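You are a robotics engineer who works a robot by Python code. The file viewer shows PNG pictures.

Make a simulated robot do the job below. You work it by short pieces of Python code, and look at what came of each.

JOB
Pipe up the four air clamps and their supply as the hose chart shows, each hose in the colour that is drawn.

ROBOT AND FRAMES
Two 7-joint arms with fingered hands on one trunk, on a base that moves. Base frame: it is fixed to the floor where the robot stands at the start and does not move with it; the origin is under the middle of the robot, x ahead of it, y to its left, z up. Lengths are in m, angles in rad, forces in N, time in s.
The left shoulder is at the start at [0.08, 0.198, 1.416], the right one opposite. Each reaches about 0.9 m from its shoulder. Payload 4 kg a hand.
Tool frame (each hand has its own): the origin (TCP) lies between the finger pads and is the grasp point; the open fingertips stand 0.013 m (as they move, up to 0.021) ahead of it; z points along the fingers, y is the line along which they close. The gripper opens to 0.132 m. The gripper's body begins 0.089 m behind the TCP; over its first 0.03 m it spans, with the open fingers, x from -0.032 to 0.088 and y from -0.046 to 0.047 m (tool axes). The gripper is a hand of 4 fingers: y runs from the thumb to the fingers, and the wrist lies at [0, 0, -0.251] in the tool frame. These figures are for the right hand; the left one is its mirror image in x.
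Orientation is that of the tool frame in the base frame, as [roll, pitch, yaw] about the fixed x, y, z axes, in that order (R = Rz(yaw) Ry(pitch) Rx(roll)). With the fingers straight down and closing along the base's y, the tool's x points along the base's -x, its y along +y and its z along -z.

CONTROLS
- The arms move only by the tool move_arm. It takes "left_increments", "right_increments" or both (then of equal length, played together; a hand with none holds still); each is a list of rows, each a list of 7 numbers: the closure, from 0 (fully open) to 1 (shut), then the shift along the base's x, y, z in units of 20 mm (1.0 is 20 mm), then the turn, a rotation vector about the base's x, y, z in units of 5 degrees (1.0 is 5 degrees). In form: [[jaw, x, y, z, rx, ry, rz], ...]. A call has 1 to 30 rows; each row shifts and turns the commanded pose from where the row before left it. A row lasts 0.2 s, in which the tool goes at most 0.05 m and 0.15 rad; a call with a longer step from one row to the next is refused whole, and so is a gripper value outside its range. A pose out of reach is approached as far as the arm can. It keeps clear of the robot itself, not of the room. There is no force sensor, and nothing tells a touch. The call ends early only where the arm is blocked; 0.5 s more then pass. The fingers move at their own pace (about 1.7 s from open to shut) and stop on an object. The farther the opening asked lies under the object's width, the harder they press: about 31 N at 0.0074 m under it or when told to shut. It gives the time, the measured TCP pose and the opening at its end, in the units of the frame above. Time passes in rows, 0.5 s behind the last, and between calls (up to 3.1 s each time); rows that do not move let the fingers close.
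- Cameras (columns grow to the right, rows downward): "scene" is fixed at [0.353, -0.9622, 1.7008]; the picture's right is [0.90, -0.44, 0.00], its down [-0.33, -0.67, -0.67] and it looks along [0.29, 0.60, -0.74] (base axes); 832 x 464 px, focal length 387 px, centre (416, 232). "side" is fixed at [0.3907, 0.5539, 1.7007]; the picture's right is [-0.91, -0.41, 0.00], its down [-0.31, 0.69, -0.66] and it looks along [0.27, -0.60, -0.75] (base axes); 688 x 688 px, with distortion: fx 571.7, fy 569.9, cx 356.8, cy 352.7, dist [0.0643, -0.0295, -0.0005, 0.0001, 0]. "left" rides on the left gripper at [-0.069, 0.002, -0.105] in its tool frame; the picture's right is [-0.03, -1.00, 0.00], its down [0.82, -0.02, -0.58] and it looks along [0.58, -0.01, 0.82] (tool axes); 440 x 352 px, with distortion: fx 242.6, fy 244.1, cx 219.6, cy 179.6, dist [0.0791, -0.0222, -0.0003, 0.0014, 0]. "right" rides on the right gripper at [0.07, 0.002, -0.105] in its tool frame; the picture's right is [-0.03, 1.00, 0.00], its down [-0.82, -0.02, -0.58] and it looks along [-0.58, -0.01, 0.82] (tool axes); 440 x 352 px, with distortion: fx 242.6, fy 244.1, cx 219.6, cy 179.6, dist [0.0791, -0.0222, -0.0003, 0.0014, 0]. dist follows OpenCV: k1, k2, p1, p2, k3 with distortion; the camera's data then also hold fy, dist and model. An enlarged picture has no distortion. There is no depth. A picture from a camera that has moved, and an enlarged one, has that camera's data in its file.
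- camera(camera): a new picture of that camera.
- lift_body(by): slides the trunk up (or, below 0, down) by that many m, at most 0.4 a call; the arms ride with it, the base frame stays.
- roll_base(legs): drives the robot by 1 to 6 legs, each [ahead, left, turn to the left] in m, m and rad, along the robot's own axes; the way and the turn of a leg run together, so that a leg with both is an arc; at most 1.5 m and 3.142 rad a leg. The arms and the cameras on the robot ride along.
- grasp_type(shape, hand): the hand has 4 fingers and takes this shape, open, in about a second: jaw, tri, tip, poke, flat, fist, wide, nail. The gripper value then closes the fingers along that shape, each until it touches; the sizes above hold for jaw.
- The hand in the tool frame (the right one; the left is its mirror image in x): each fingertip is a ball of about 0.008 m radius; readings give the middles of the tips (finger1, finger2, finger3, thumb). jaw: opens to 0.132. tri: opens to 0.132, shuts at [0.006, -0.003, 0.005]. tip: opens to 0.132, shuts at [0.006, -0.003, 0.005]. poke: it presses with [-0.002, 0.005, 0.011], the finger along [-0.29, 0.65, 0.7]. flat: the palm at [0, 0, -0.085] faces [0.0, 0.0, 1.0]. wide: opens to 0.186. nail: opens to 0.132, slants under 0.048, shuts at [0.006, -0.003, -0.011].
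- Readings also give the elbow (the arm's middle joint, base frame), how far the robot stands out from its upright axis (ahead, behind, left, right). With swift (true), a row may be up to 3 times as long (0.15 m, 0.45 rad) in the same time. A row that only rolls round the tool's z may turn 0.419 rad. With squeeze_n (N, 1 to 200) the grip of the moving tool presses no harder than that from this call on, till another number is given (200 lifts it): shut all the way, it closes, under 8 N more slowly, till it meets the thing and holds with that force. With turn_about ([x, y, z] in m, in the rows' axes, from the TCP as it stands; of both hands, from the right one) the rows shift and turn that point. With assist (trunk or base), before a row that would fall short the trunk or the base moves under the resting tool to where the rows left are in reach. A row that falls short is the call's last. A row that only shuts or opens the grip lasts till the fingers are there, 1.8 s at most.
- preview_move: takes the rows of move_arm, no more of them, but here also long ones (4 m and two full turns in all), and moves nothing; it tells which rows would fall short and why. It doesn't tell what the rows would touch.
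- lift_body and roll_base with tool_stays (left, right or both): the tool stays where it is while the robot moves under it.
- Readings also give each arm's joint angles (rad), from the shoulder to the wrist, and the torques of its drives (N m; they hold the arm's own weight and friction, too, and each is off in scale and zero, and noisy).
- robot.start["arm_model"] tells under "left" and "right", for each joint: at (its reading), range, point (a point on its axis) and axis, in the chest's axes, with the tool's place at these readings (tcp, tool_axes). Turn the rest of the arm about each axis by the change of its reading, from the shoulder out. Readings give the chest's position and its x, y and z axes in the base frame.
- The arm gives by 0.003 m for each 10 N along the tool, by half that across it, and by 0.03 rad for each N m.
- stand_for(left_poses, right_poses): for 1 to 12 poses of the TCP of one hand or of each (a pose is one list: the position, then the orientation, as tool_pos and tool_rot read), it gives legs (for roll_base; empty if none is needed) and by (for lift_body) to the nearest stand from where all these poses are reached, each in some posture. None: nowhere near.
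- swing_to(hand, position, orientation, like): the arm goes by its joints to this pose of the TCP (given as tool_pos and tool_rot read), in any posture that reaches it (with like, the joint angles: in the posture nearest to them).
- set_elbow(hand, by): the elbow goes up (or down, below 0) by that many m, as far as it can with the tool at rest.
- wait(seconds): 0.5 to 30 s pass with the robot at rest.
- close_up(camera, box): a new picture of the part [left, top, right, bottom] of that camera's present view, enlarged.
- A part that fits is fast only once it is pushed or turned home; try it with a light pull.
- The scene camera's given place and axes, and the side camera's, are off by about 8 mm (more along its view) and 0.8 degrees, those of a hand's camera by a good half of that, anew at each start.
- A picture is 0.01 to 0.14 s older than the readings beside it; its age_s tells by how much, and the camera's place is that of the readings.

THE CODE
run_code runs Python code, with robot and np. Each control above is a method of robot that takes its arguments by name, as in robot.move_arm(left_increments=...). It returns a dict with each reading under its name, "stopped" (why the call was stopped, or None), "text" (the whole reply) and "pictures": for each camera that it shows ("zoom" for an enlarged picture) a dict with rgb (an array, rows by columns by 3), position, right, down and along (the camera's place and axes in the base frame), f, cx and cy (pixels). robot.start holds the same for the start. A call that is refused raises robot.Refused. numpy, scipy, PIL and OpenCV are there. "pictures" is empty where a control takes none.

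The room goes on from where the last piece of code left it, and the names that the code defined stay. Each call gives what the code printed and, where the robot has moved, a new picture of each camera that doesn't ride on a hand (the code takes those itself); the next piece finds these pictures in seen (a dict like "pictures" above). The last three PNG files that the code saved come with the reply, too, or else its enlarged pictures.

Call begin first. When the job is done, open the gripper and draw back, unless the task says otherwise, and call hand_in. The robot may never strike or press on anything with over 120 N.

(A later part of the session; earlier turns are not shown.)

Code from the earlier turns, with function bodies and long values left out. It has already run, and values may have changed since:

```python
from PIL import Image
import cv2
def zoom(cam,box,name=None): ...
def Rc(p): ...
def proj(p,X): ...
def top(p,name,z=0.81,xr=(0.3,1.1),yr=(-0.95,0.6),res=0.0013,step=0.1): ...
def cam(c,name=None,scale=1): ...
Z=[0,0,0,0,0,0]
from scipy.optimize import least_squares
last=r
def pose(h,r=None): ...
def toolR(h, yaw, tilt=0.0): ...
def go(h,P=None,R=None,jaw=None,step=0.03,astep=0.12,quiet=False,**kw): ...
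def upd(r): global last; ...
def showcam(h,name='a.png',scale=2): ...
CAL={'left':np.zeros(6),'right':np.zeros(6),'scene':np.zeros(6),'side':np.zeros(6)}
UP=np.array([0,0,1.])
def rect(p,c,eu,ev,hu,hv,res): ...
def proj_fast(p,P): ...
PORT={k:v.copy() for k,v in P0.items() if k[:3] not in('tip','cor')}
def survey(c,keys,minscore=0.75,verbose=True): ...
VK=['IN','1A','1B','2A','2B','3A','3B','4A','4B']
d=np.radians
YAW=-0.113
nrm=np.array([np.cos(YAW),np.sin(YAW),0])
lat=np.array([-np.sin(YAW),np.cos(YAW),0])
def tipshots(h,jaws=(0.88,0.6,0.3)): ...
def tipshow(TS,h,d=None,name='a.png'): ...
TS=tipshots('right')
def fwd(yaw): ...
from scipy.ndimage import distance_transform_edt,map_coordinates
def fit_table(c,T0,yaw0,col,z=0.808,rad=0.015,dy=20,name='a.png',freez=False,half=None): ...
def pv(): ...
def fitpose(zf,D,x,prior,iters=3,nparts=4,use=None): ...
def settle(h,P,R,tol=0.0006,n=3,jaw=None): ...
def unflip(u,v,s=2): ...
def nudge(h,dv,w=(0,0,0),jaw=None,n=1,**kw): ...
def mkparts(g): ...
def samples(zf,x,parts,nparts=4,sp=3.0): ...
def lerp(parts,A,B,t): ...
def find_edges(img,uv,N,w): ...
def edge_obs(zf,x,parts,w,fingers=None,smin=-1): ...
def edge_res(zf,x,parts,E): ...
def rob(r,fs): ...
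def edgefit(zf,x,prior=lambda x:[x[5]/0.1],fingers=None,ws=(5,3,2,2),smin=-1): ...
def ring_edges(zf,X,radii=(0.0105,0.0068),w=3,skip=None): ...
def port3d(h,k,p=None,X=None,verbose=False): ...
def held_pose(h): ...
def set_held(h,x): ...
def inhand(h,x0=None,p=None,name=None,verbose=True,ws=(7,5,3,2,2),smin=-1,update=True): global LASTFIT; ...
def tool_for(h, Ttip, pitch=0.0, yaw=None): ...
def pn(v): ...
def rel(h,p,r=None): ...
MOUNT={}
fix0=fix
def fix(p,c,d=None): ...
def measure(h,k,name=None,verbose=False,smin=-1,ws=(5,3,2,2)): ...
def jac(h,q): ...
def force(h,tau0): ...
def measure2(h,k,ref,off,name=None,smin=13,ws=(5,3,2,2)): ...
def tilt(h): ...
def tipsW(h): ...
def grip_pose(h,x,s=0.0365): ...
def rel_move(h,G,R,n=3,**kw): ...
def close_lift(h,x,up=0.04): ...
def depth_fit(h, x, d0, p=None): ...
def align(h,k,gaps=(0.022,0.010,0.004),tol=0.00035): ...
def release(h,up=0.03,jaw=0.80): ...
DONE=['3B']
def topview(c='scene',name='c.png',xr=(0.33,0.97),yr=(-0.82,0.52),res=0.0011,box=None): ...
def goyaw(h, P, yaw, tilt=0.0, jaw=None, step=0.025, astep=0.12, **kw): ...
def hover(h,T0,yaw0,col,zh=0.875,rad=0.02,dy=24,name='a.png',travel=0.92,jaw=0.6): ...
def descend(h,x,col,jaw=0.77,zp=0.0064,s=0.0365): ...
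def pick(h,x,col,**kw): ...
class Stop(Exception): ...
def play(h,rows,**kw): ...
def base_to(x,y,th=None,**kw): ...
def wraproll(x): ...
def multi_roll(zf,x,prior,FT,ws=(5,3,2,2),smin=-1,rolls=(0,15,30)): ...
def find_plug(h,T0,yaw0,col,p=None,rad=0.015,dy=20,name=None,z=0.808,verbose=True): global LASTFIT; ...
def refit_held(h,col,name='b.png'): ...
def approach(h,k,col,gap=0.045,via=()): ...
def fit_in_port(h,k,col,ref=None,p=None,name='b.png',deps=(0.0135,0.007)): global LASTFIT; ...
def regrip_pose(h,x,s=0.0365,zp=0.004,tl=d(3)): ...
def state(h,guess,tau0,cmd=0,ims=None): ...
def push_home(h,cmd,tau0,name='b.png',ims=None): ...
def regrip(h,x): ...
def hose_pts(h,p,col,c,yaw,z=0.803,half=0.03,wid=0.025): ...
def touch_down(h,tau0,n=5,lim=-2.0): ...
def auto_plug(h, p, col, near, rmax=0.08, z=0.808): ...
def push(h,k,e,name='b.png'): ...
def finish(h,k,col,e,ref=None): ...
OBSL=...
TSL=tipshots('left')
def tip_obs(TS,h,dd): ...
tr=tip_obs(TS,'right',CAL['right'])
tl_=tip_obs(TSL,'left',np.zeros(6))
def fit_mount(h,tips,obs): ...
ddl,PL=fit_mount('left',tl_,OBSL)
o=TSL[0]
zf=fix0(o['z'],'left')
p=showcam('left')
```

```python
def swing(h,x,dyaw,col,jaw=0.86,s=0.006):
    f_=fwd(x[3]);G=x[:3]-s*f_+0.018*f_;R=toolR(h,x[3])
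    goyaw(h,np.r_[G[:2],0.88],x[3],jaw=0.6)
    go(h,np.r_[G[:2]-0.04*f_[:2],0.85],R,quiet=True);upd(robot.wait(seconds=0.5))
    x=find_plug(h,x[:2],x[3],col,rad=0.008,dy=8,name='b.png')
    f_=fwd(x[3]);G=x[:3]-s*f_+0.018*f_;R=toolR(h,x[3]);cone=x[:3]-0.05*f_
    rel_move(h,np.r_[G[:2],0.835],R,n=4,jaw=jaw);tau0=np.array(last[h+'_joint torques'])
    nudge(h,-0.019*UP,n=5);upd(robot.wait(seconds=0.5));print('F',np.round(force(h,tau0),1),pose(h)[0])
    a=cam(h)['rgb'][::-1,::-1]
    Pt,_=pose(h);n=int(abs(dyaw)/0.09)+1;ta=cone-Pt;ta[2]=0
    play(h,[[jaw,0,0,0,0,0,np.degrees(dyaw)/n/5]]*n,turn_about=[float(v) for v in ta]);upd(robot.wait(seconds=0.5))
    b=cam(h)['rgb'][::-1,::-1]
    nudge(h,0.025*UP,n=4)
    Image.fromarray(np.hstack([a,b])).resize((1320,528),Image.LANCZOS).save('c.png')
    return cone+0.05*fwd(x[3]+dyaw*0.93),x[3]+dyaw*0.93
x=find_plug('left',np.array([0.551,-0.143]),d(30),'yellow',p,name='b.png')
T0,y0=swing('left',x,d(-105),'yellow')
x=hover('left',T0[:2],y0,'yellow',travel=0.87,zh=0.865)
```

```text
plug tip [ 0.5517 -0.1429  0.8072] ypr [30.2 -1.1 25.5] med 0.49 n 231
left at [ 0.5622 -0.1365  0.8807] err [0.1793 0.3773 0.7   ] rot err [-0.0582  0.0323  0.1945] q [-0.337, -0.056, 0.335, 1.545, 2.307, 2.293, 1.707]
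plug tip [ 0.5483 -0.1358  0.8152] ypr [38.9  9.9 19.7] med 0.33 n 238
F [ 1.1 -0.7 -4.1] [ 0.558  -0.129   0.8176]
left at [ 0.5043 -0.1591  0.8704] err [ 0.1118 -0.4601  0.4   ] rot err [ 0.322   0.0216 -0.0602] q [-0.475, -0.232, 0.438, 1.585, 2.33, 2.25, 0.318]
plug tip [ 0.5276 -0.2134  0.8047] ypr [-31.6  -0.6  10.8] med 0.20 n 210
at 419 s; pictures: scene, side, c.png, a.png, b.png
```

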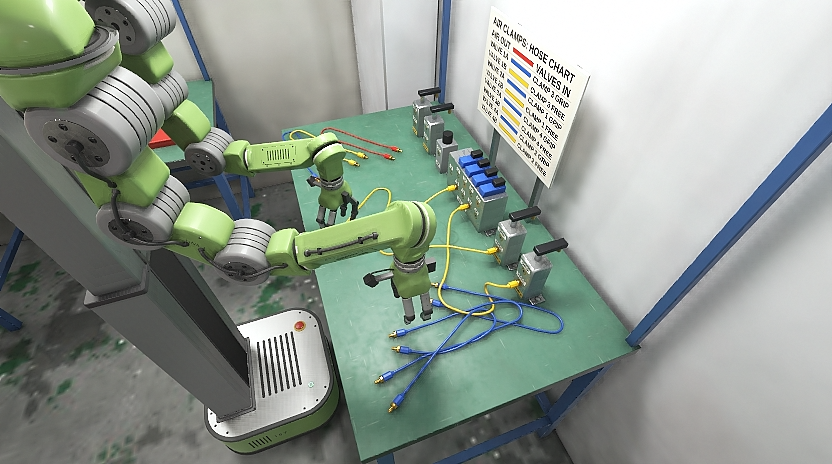

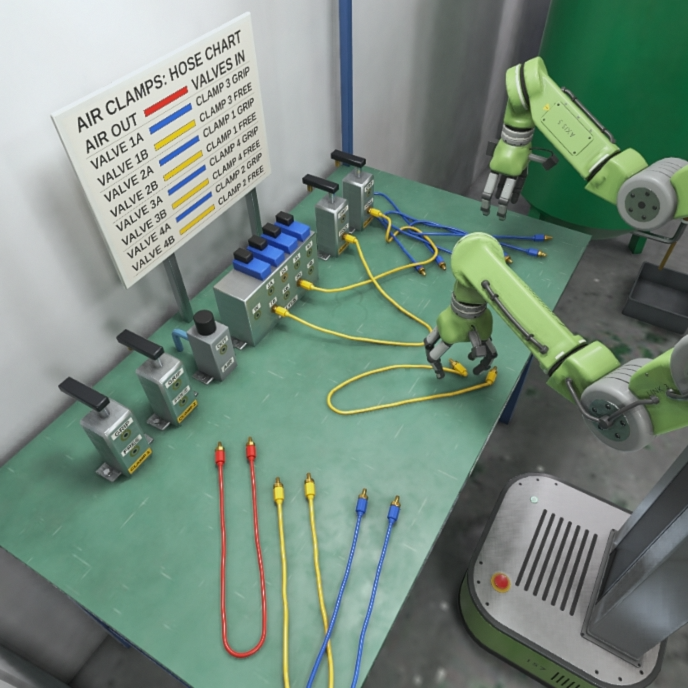

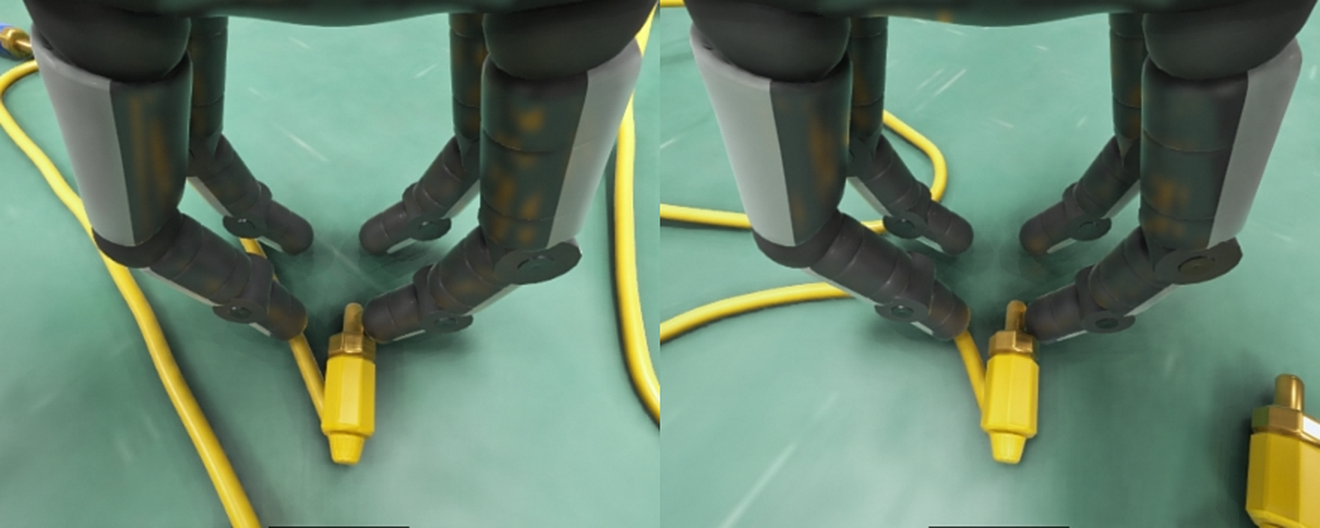

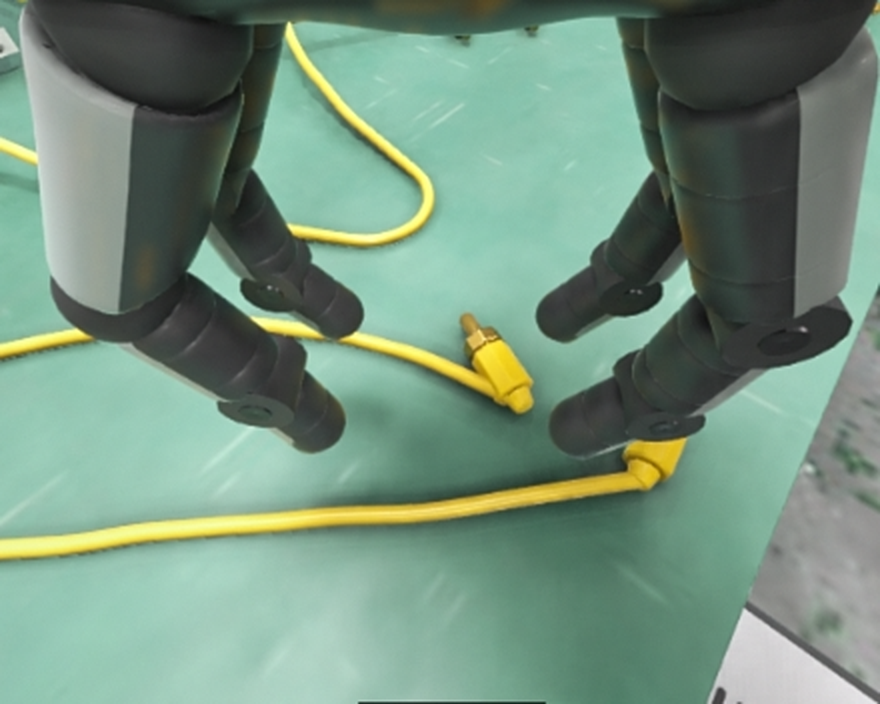

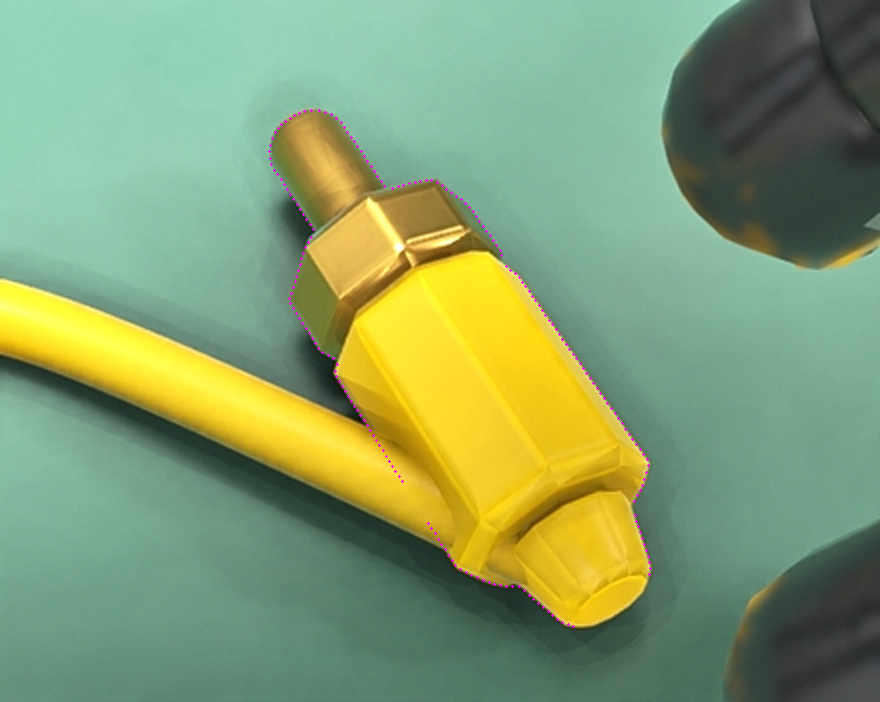

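```python
go('left',np.array([0.55,-0.10,0.95]),toolR('left',d(-110)),jaw=0.1);upd(robot.wait(seconds=0.5))
p=showcam('left')
top(fix(p,'left'),'c.png',z=0.805,xr=(0.36,0.74),yr=(-0.34,0.06),res=0.0005,step=0.02)
topview('side',name='b.png',xr=(0.35,0.97),yr=(-0.45,0.5),res=0.001)
```

```text
left at [ 0.5513 -0.0993  0.9501] err [1.3 0.7 0.1] rot err [-0.0572  0.1787  0.2211] q [-0.257, -0.349, 0.853, 1.443, 2.128, 2.539, -0.997]
at 422 s; pictures: scene, side, a.png, c.png, b.png
```

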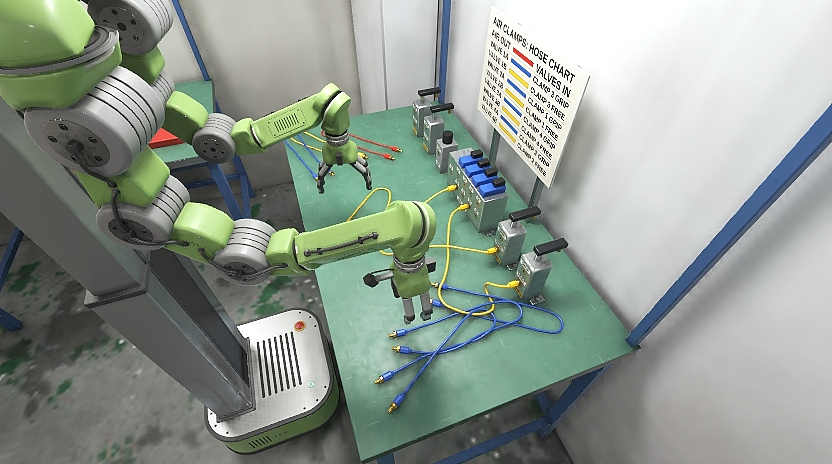

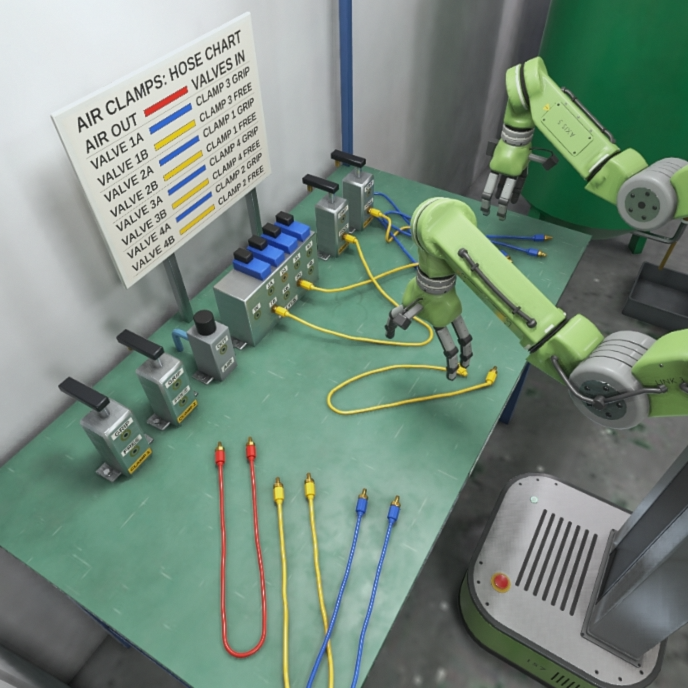

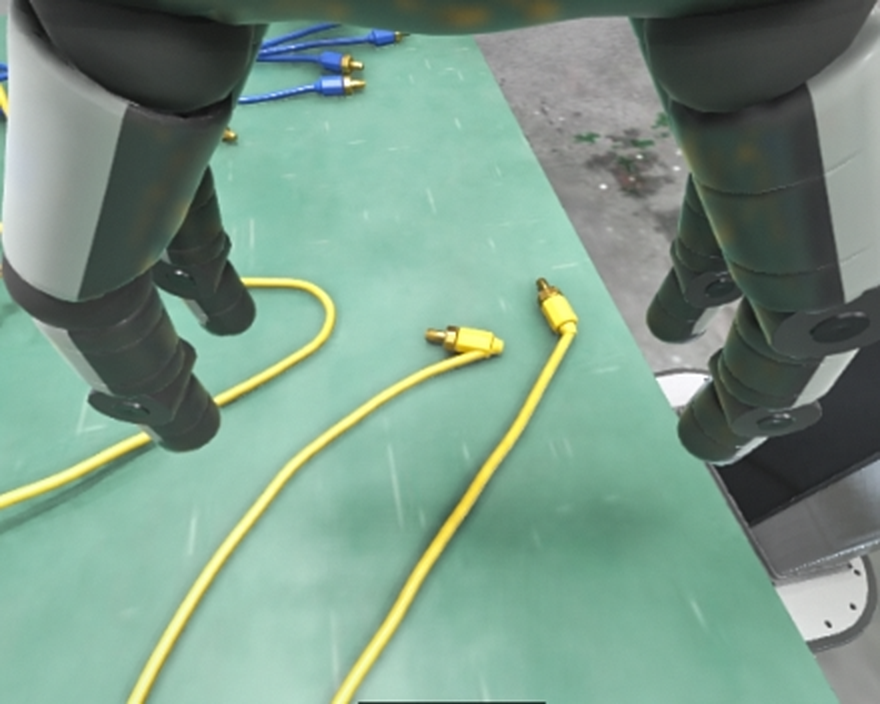

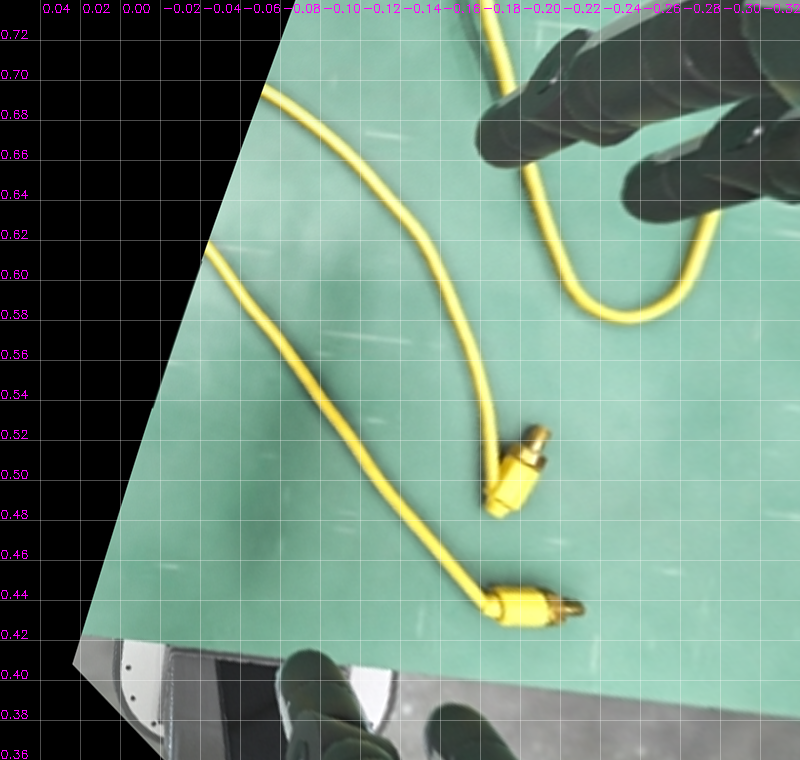

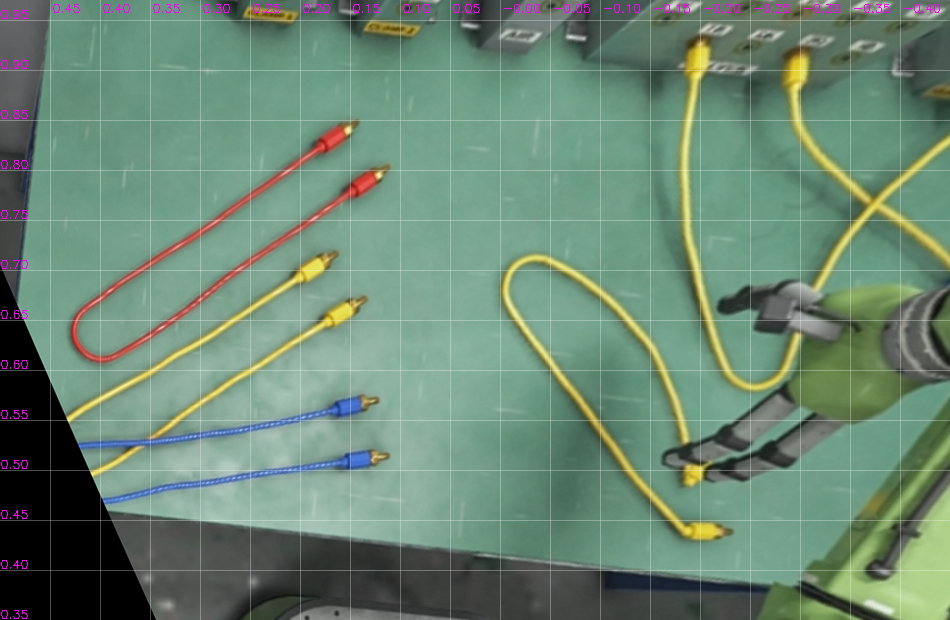

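```python
def pinch_hose(h,c,hy,col,travel=0.90,z=0.803,half=0.02):
    Pt,_=pose(h)
    if Pt[2]<travel-0.02: go(h,np.r_[Pt[:2],travel],None,quiet=True)
    goyaw(h,np.r_[c[:2],travel],hy,jaw=0.76,quiet=True)
    go(h,np.r_[c[:2],0.84],toolR(h,hy),step=0.015,quiet=True);upd(robot.wait(seconds=0.5))
    p=cam(h);c,hy,n=hose_pts(h,p,col,np.array(c),hy,z=z,half=half,wid=0.015);print('hose',c,np.degrees(hy),n)
    tau0=np.array(last[h+'_joint torques'])
    rel_move(h,np.r_[c[:2],0.8155],toolR(h,hy),n=5);upd(robot.wait(seconds=0.5))
    touch_down(h,tau0,lim=-1.5)
    play(h,[[0.88]+Z]*2+[[0.95]+Z]*2+[[1.0]+Z]*3,squeeze_n=10);nudge(h,0.004*UP,n=2);print(last[h+'_fingertips'])
def unpinch(h,up=0.03):
    nudge(h,-0.002*UP)
    play(h,[[0.95]+Z]*2+[[0.88]+Z]*2+[[0.78]+Z]*2,squeeze_n=200);nudge(h,up*UP,n=4)
pinch_hose('left',(0.682,-0.092),d(-125),'yellow')
a=cam('left')['rgb'][::-1,::-1]
nudge('left',np.array([0.07,0.07,0]),n=14);upd(robot.wait(seconds=0.5))
b=cam('left')['rgb'][::-1,::-1]
Image.fromarray(np.hstack([a,b])).resize((1320,528),Image.LANCZOS).save('a.png')
```

```text
hose [ 0.6828 -0.0926  0.803 ] -127.37232568623665 21
touch [ 1.  -0.8 -1.8] [ 0.6841 -0.0922  0.8161]
[[-0.0174, 0.0045, 0.0054], [0.0176, 0.0062, 0.008], [0.018, -0.0055, 0.0069], [-0.0176, -0.0027, 0.0048]]
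at 436 s; pictures: scene, side, a.png
```

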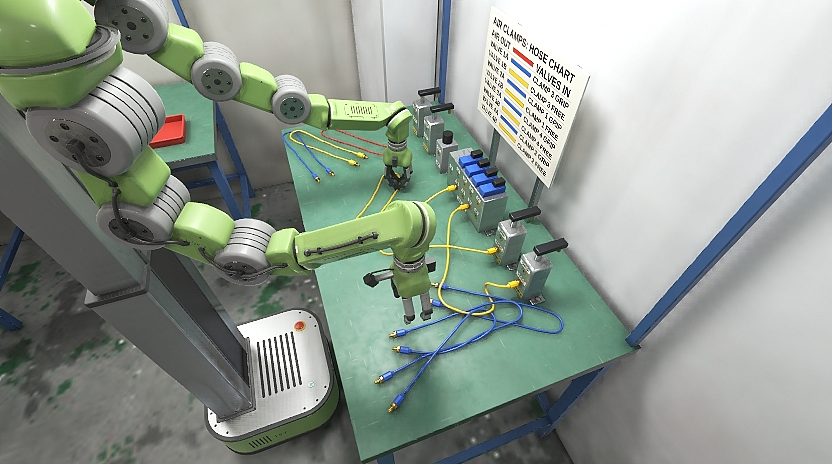

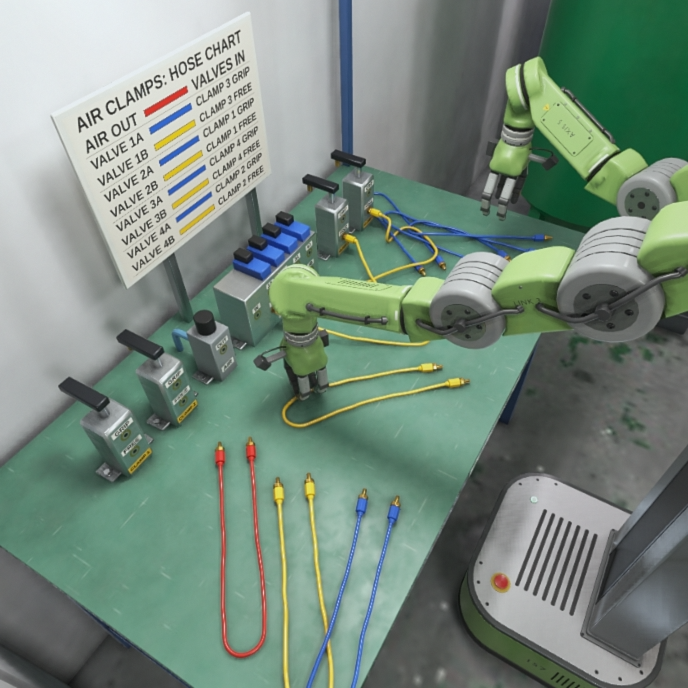

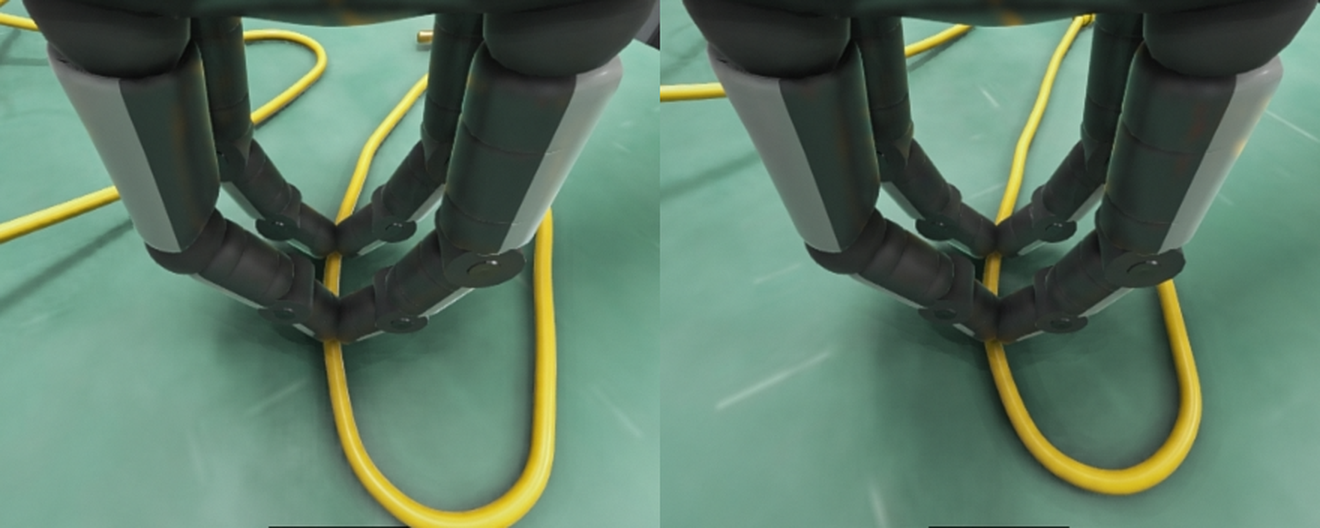

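```python
unpinch('left')
go('left',np.array([0.72,-0.03,0.90]),None);
base_to(0.14,-0.24)
pS=zoom('side',[380,320,520,440]);print(auto_plug('side',pS,'yellow',np.array([0.56,-0.16])))
x=hover('left',(0.548,-0.178),d(-145),'yellow',travel=0.90)
```

```text
left at [ 0.7217 -0.031   0.9004] err [ 1.7 -1.   0.4] rot err None q [-0.01, 0.297, 0.485, 0.892, 2.442, 2.061, -1.223]
base [0.1381, -0.2425, -0.107] L [0.742, -0.1139, 0.8998] R [0.5595, -0.633, 0.9585]
[(array([ 0.5357, -0.1875]), np.float64(-146.9)), (array([ 0.4759, -0.1746]), np.float64(-142.7))]
left at [ 0.5938 -0.1392  0.9008] err [-3.3491  4.3854  0.8   ] rot err [-0.5487 -0.1749  0.0998] q [-0.129, -0.307, 0.775, 1.333, 2.339, 2.257, -1.532]
plug tip [ 0.5324 -0.1889  0.8052] ypr [-148.9   -0.6   -0.4] med 0.11 n 196
at 448 s; pictures: scene, side, a.png, b.png
```

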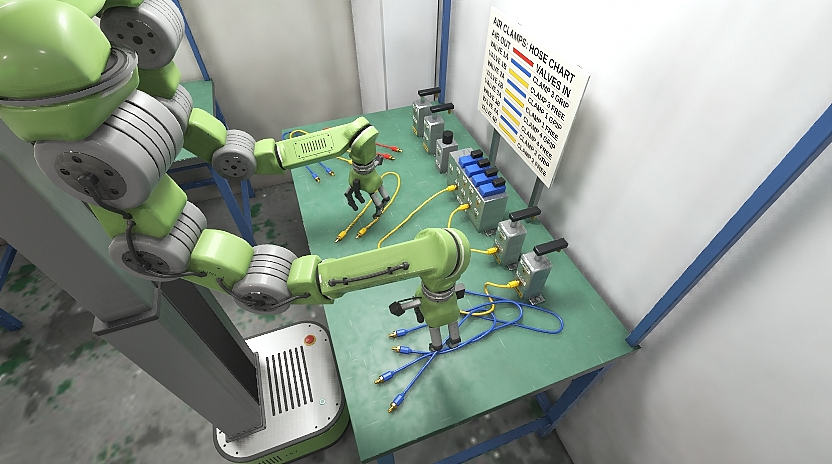

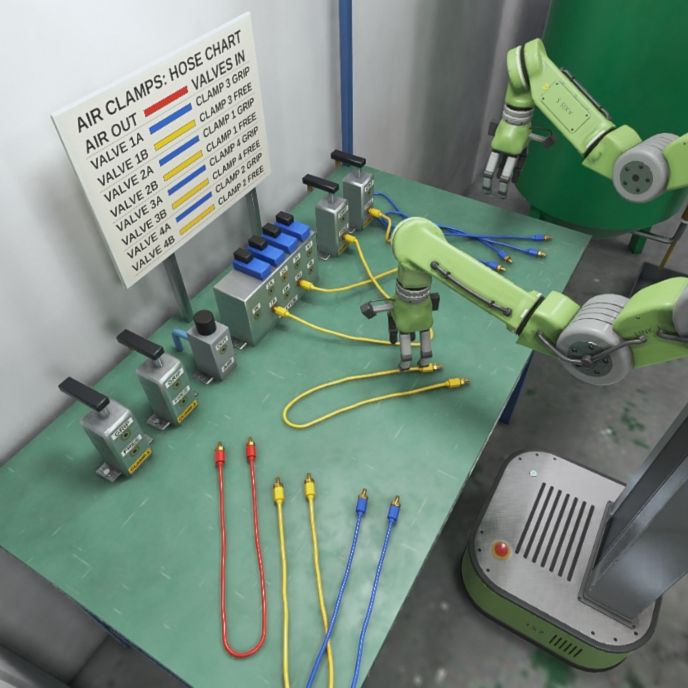

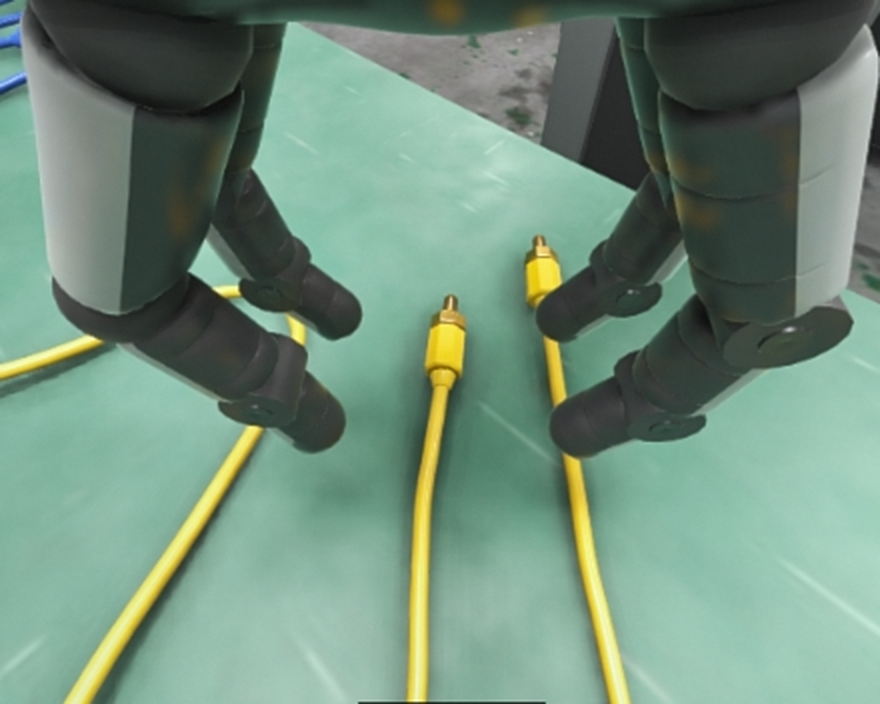

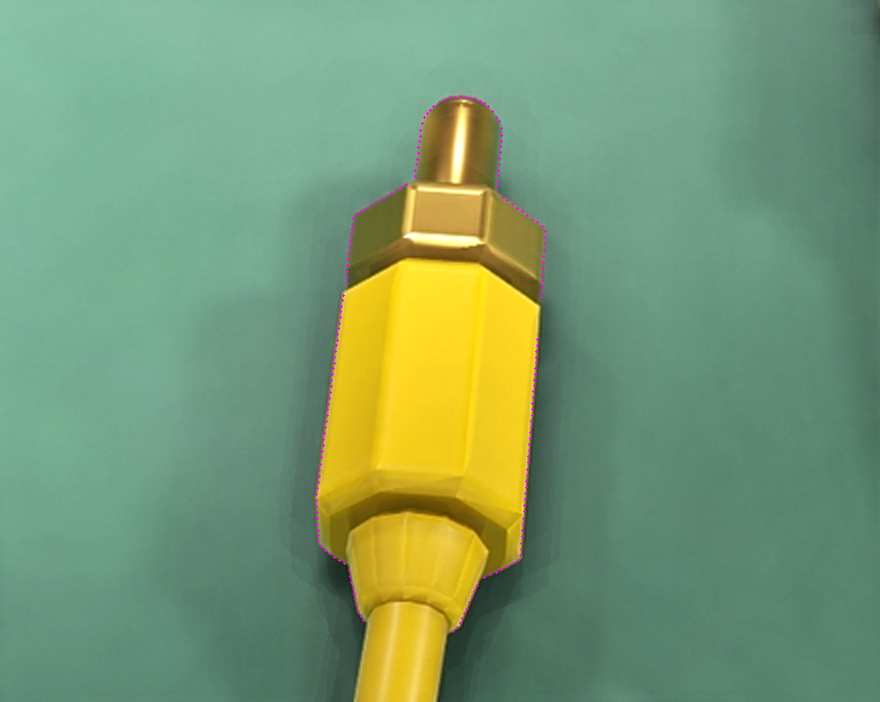

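```python
ZP={'right':0.0066,'left':0.0088}
def descend(h,x,col,jaw=0.77,s=0.0365):
    zp=ZP[h];G,R,pin=grip_pose(h,x,s)
    play(h,[[jaw]+Z])
    Pt,_=pose(h)
    go(h,np.r_[G[:2],Pt[2]],R,quiet=True,step=0.012)
    go(h,np.r_[G[:2],pin[2]+0.024],R,quiet=True,step=0.012);upd(robot.wait(seconds=0.5))
    x=find_plug(h,x[:2],x[3],col,rad=0.006,dy=8,name='b.png')
    if LASTFIT['med']>0.4: raise RuntimeError('poor fit')
    tau0=np.array(last[h+'_joint torques'])
    G,R,pin=grip_pose(h,x,s);G[2]=pin[2]+zp;rel_move(h,G,R,n=5);upd(robot.wait(seconds=0.5))
    touch_down(h,tau0,3,-1.2)
    x=find_plug(h,x[:2],x[3],col,rad=0.005,dy=8,name='b.png',verbose=False)
    x=inhand(h,x,name='b.png',ws=(2,))
    G,R,pin=grip_pose(h,x,s);G[2]=pose(h)[0][2]
    if LASTFIT['med']<0.35 and 0.0012<np.linalg.norm(G-pose(h)[0])<0.006:
        rel_move(h,G,R,n=2);upd(robot.wait(seconds=0.5));x=inhand(h,x,name='b.png',ws=(12,7,4,2,2))
    return x
xx=pick('left',x,'yellow');showcam('left')
```

```text
plug tip [ 0.5329 -0.188   0.8064] ypr [-149.   -1.   -0.] med 0.10 n 191
touch [ 1.7 -1.  -5.9] [ 0.58   -0.1603  0.8152]
plug ypr [-149.    -1.     0.1] in tool tip [53.8 -0.2  9.1] pinch s 35.8 y 0.1 z 8.4 relpitch -1.1 med 0.11 n 208
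tips [[-0.0177, 0.006, 0.001], [0.0177, 0.0121, 0.0027], [0.018, -0.0129, 0.0028], [-0.0184, -0.0084, 0.0021]]
plug ypr [-149.3   -1.    -0.6] in tool tip [53.7 -0.2  8.2] pinch s 35.7 y -0.1 z 7.4 relpitch -1.3 med 0.11 n 136
at 459 s; pictures: scene, side, b.png, a.png
```

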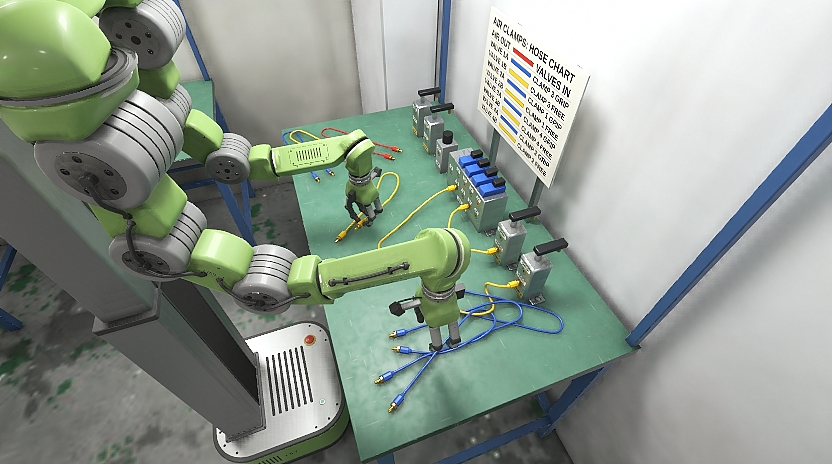

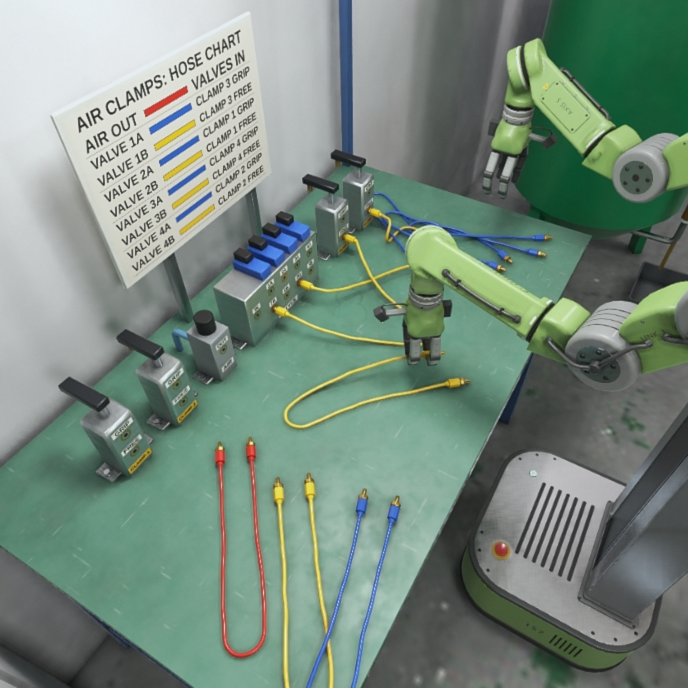

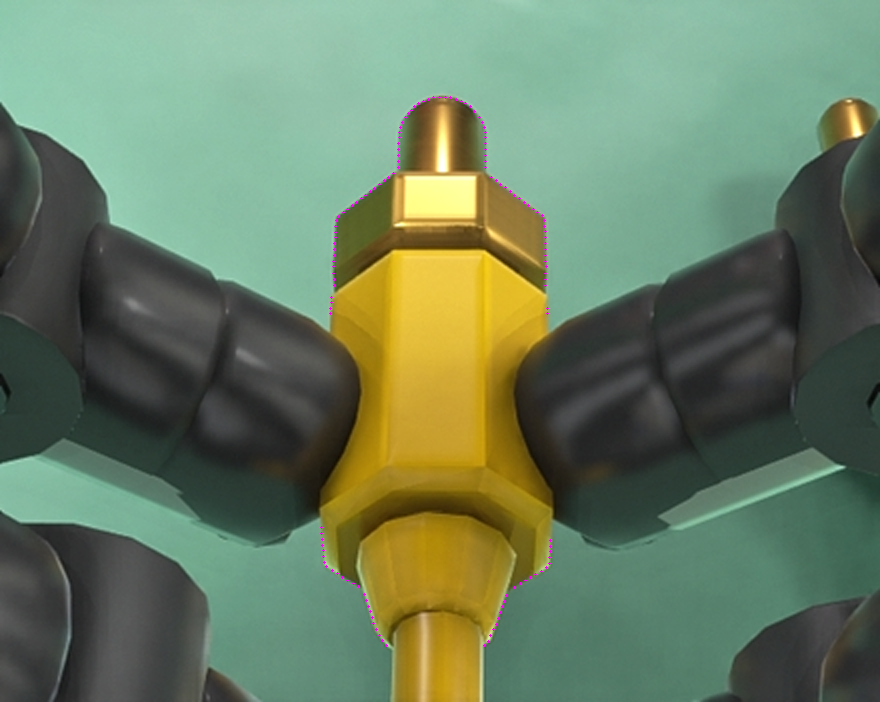

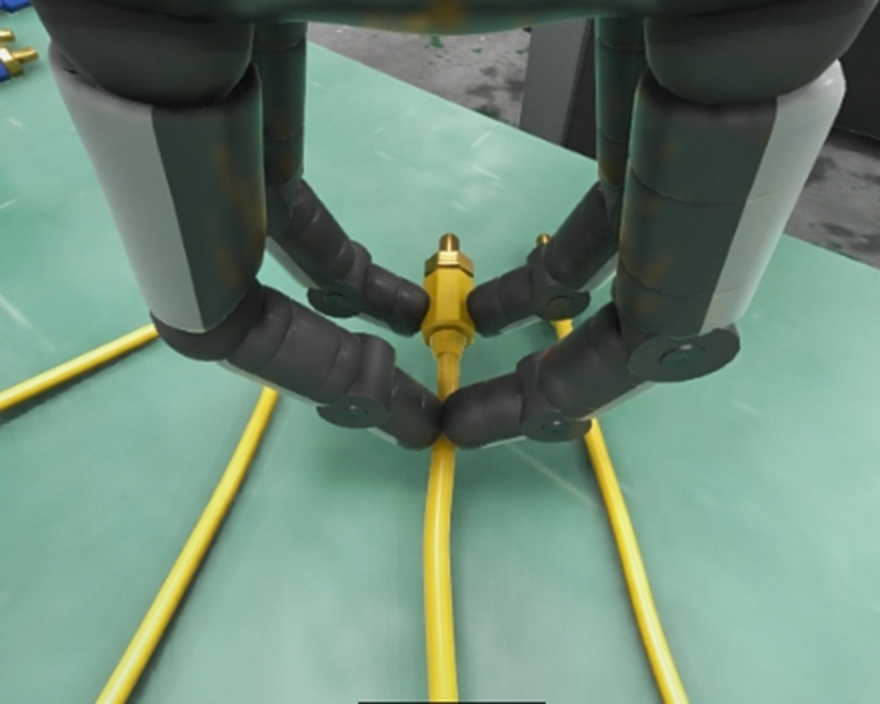

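```python
ZP['left']=0.0096
goyaw('left',np.array([0.62,-0.21,0.89]),d(-110),step=0.015,astep=0.08)
goyaw('left',np.array([0.69,-0.25,0.89]),d(-60),step=0.015,astep=0.08)
base_to(0.28,-0.26,tool_stays='left')
goyaw('left',np.array([0.77,-0.285,0.885]),d(-15),step=0.015,astep=0.08);upd(robot.wait(seconds=0.5))
showcam('left')
```

```text
left at [ 0.6188 -0.211   0.8911] err [-1.2 -1.   1.1] rot err [ 0.0767 -0.1248  0.2212] q [-0.286, -0.08, 0.607, 1.248, 2.358, 2.211, -0.737]
left at [ 0.6919 -0.2482  0.8909] err [1.9 1.8 0.9] rot err [ 0.0325 -0.2852  0.0689] q [-0.304, 0.304, 0.358, 1.031, 2.433, 2.079, 0.229]
base [0.2836, -0.2586, -0.105] L [0.6917, -0.2482, 0.8904] R [0.7018, -0.6471, 0.9601]
left at [ 0.7694 -0.2836  0.8862] err [-0.6  1.4  1.2] rot err [-0.0477 -0.0465 -0.0688] q [-0.394, 0.129, 0.361, 1.276, 2.363, 2.203, 1.033]
at 471 s; pictures: scene, side, a.png
```

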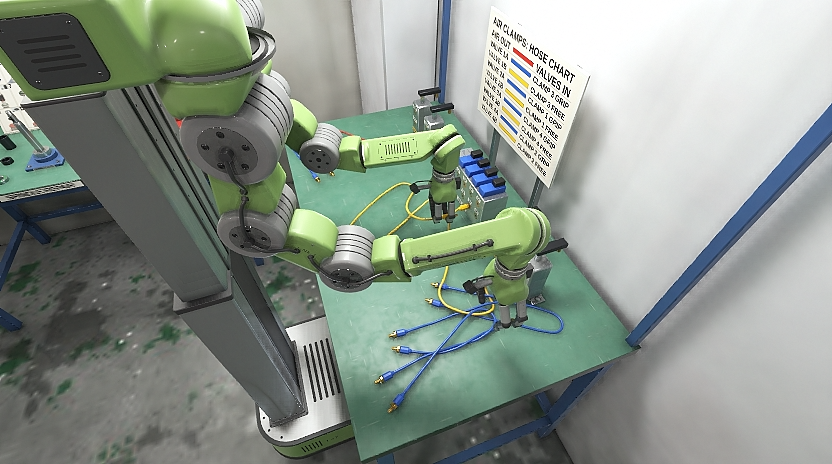

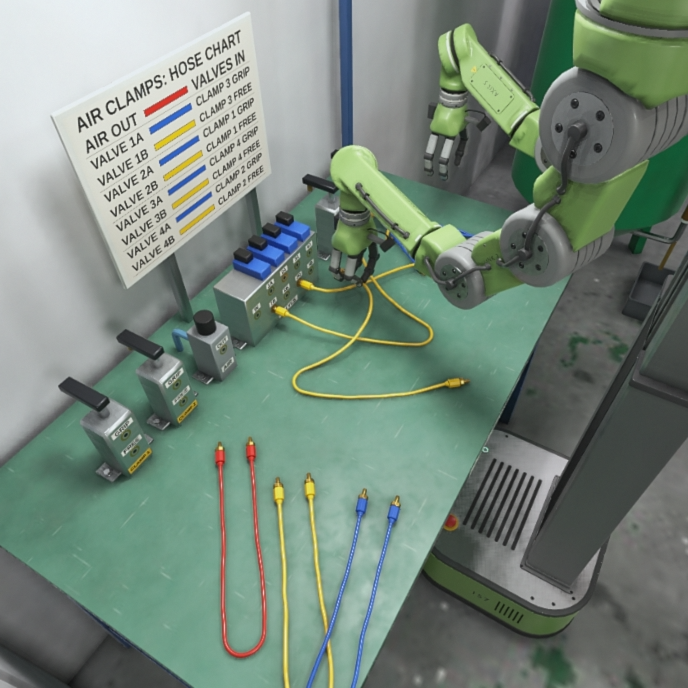

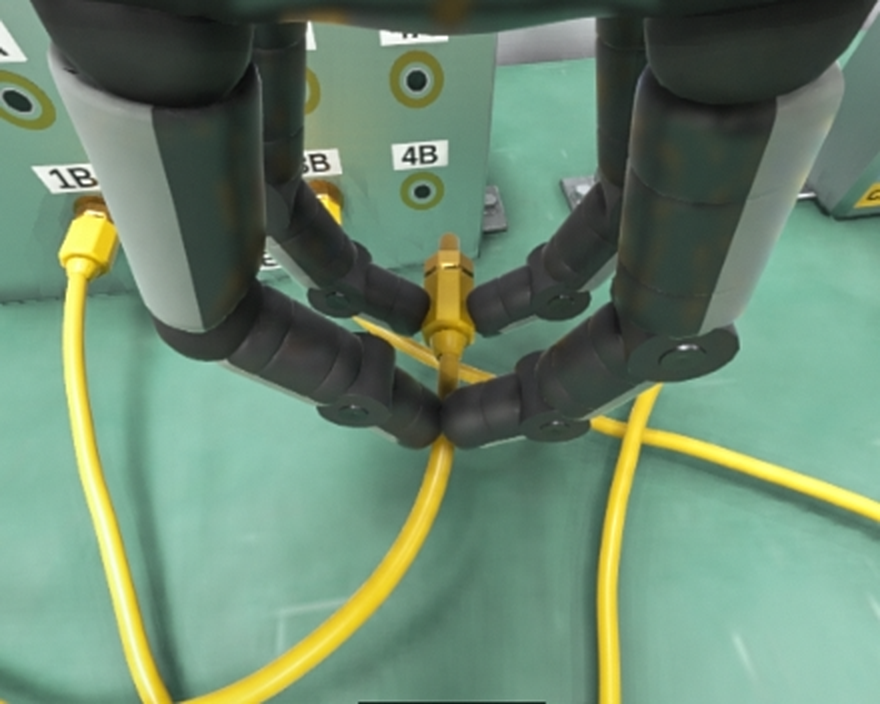

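```python
xx=refit_held('left','yellow')
P1,R1=tool_for('left',PORT['4B']-0.018*nrm+0.015*UP)
go('left',P1,R1,step=0.012,astep=0.06);upd(robot.wait(seconds=0.5))
x,X,e=align('left','4B',gaps=(0.012,0.004))
showcam('left')
```

```text
plug ypr [-14.9  -1.1  -0.7] in tool tip [53.7 -0.2  8.2] pinch s 35.7 y -0.1 z 7.4 relpitch -1.2 med 0.17 n 133
left at [ 0.8151 -0.2934  0.8706] err [ 1.2887 -0.0225 -1.3305] rot err [-0.0648  0.2359  0.2444] q [-0.37, 0.316, 0.241, 1.114, 2.459, 2.032, 1.26]
4B tip-port [-19.15  -1.23  16.72] yaw 0.3 pitch 0.3 | pinch s 35.6 y -0.1 z 7.3 med 0.11 n 133 | port [ 0.36  0.18 -1.81] [77, 77]
4B tip-port [-11.91  -0.63   0.07] yaw 0.2 pitch 0.3 | pinch s 35.6 y -0.1 z 7.3 med 0.12 n 133 | port [ 0.53  1.45 -1.81] [87, 96]
4B tip-port [-3.95  0.52 -0.28] yaw 0.2 pitch 0.3 | pinch s 35.6 y -0.1 z 7.3 med 0.13 n 132 | port [ 0.75  1.85 -2.18] [84, 77]
4B tip-port [-3.72  0.04 -0.25] yaw 0.2 pitch 0.3 | pinch s 35.6 y -0.1 z 7.3 med 0.13 n 133 | port [ 0.65  1.93 -2.11] [83, 77]
at 476 s; pictures: scene, side, b.png, a.png
```

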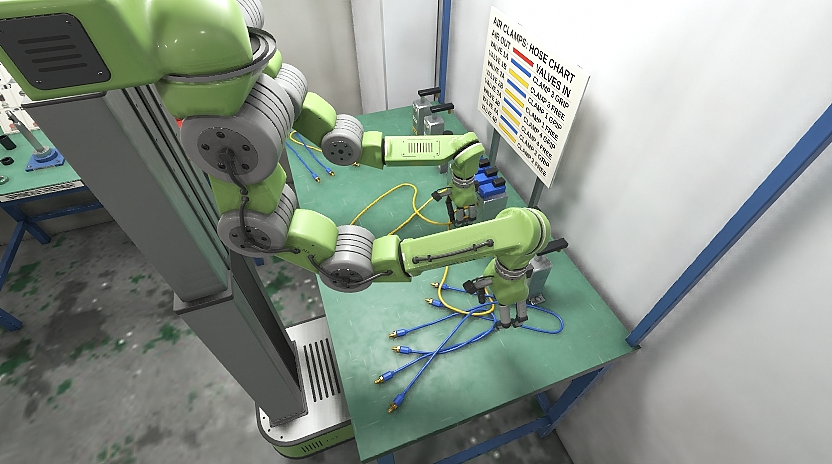

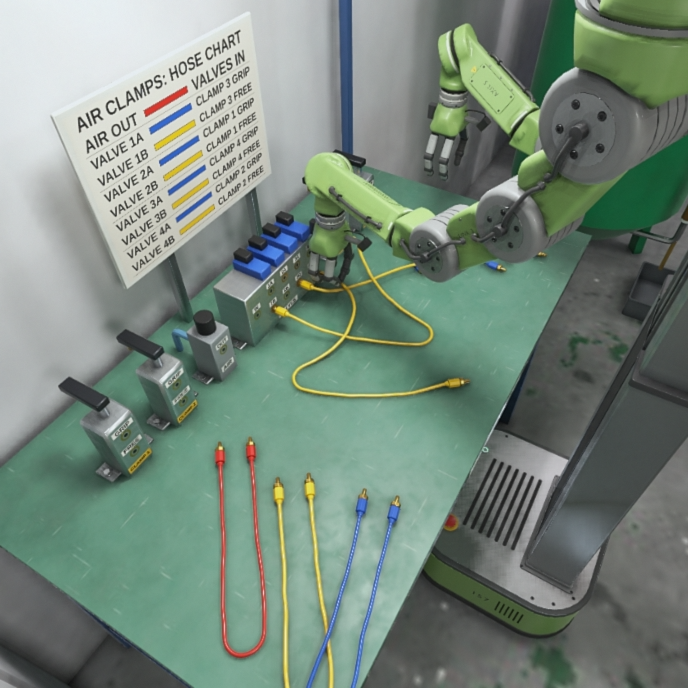

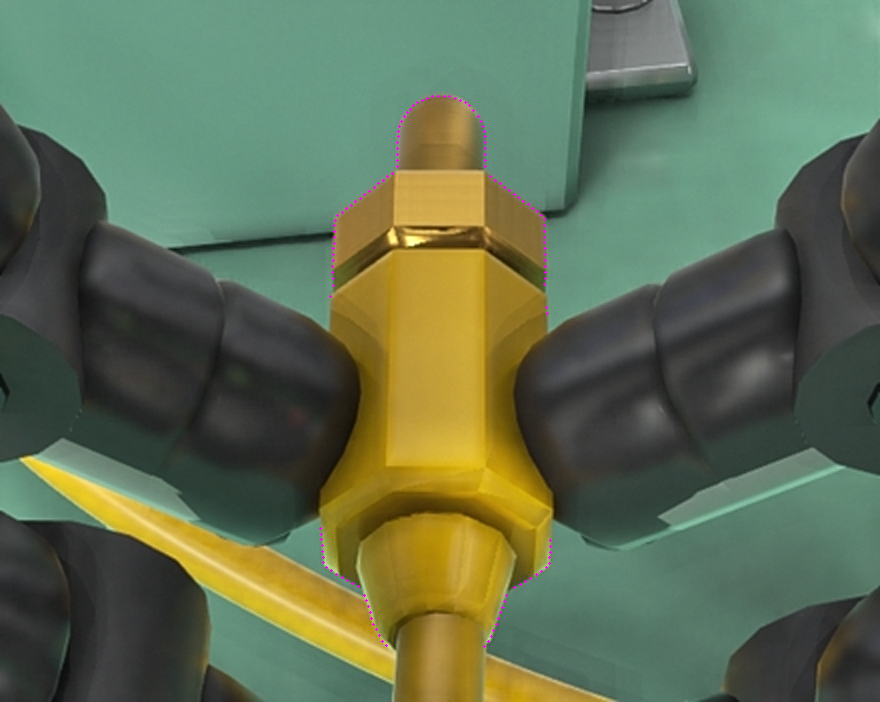

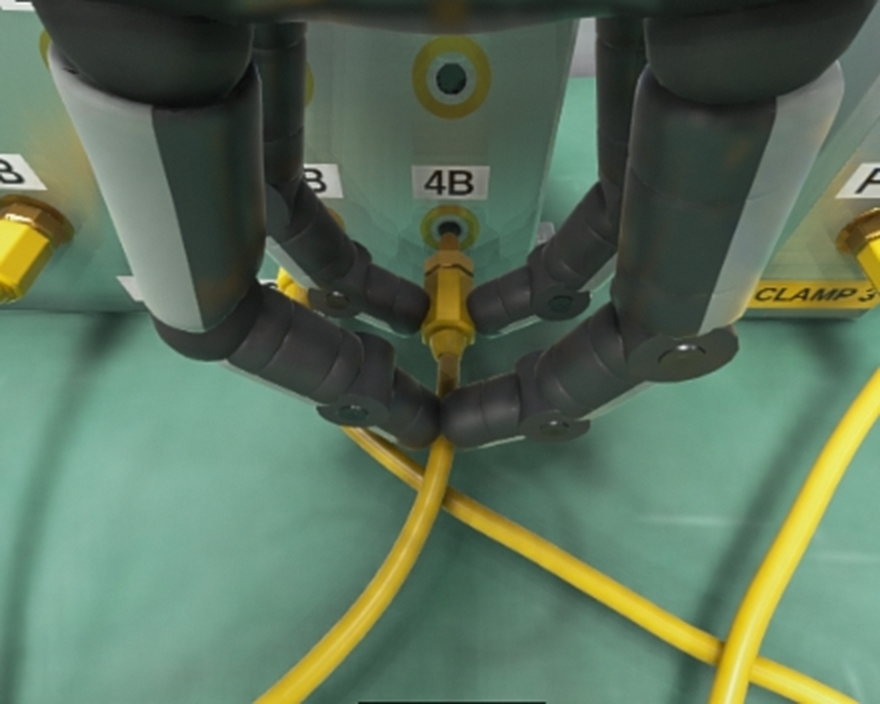

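```python
def release(h,up=0.03,jaw=0.835):
    play(h,[[0.93]+Z]*2+[[0.89]+Z]*2+[[0.86]+Z]*2+[[jaw]+Z]*2)
    nudge(h,0.016*UP-0.002*nrm,n=4)
    nudge(h,(up-0.016)*UP-0.004*nrm,n=2,jaw=0.8)
    nudge(h,0.02*UP-0.04*nrm,n=3,jaw=0.78);upd(robot.wait(seconds=0.5))
finish('left','4B','yellow',e,'4A');print(DONE)
```

```text
cmd 5.0 depth 3.53 (sc 0.30) F [ 4.8 -1.1 -1.2] yaw 0.9 pitch 1.1 pinch s 35.5 z 7.2 med 0.10 n 99 
  cmd 16.0 depth 8.50 (sc 0.30) F [19.2 -0.9 -5.6] yaw 0.8 pitch 2.1 pinch s 35.0 z 7.0 med 0.10 n 101 
  cmd 19.0 depth 8.86 (sc 0.30) F [24.6 -1.9 -8.6] yaw 0.8 pitch 2.4 pinch s 34.8 z 6.8 med 0.13 n 101 
  cmd 22.0 depth 13.04 (sc 0.30) F [24.8 -2.  -7.4] yaw 0.6 pitch 0.9 pinch s 34.7 z 6.9 med 0.12 n 98 
  cmd 6.3 depth 13.28 (sc 0.30) F [-13.6  -0.9   5. ] yaw 0.5 pitch -0.8 pinch s 35.9 z 7.5 med 0.11 n 95 
4B in port [12.94  0.04  0.8 ] yaw 0.3 pitch 1.9 roll -1.1 depth 13.25 sc 0.30 med 0.09 n 129
['3B', 'C4F', '1B', 'C3F', '4B']
at 490 s; pictures: scene, side, b.png, c.png, a.png
```

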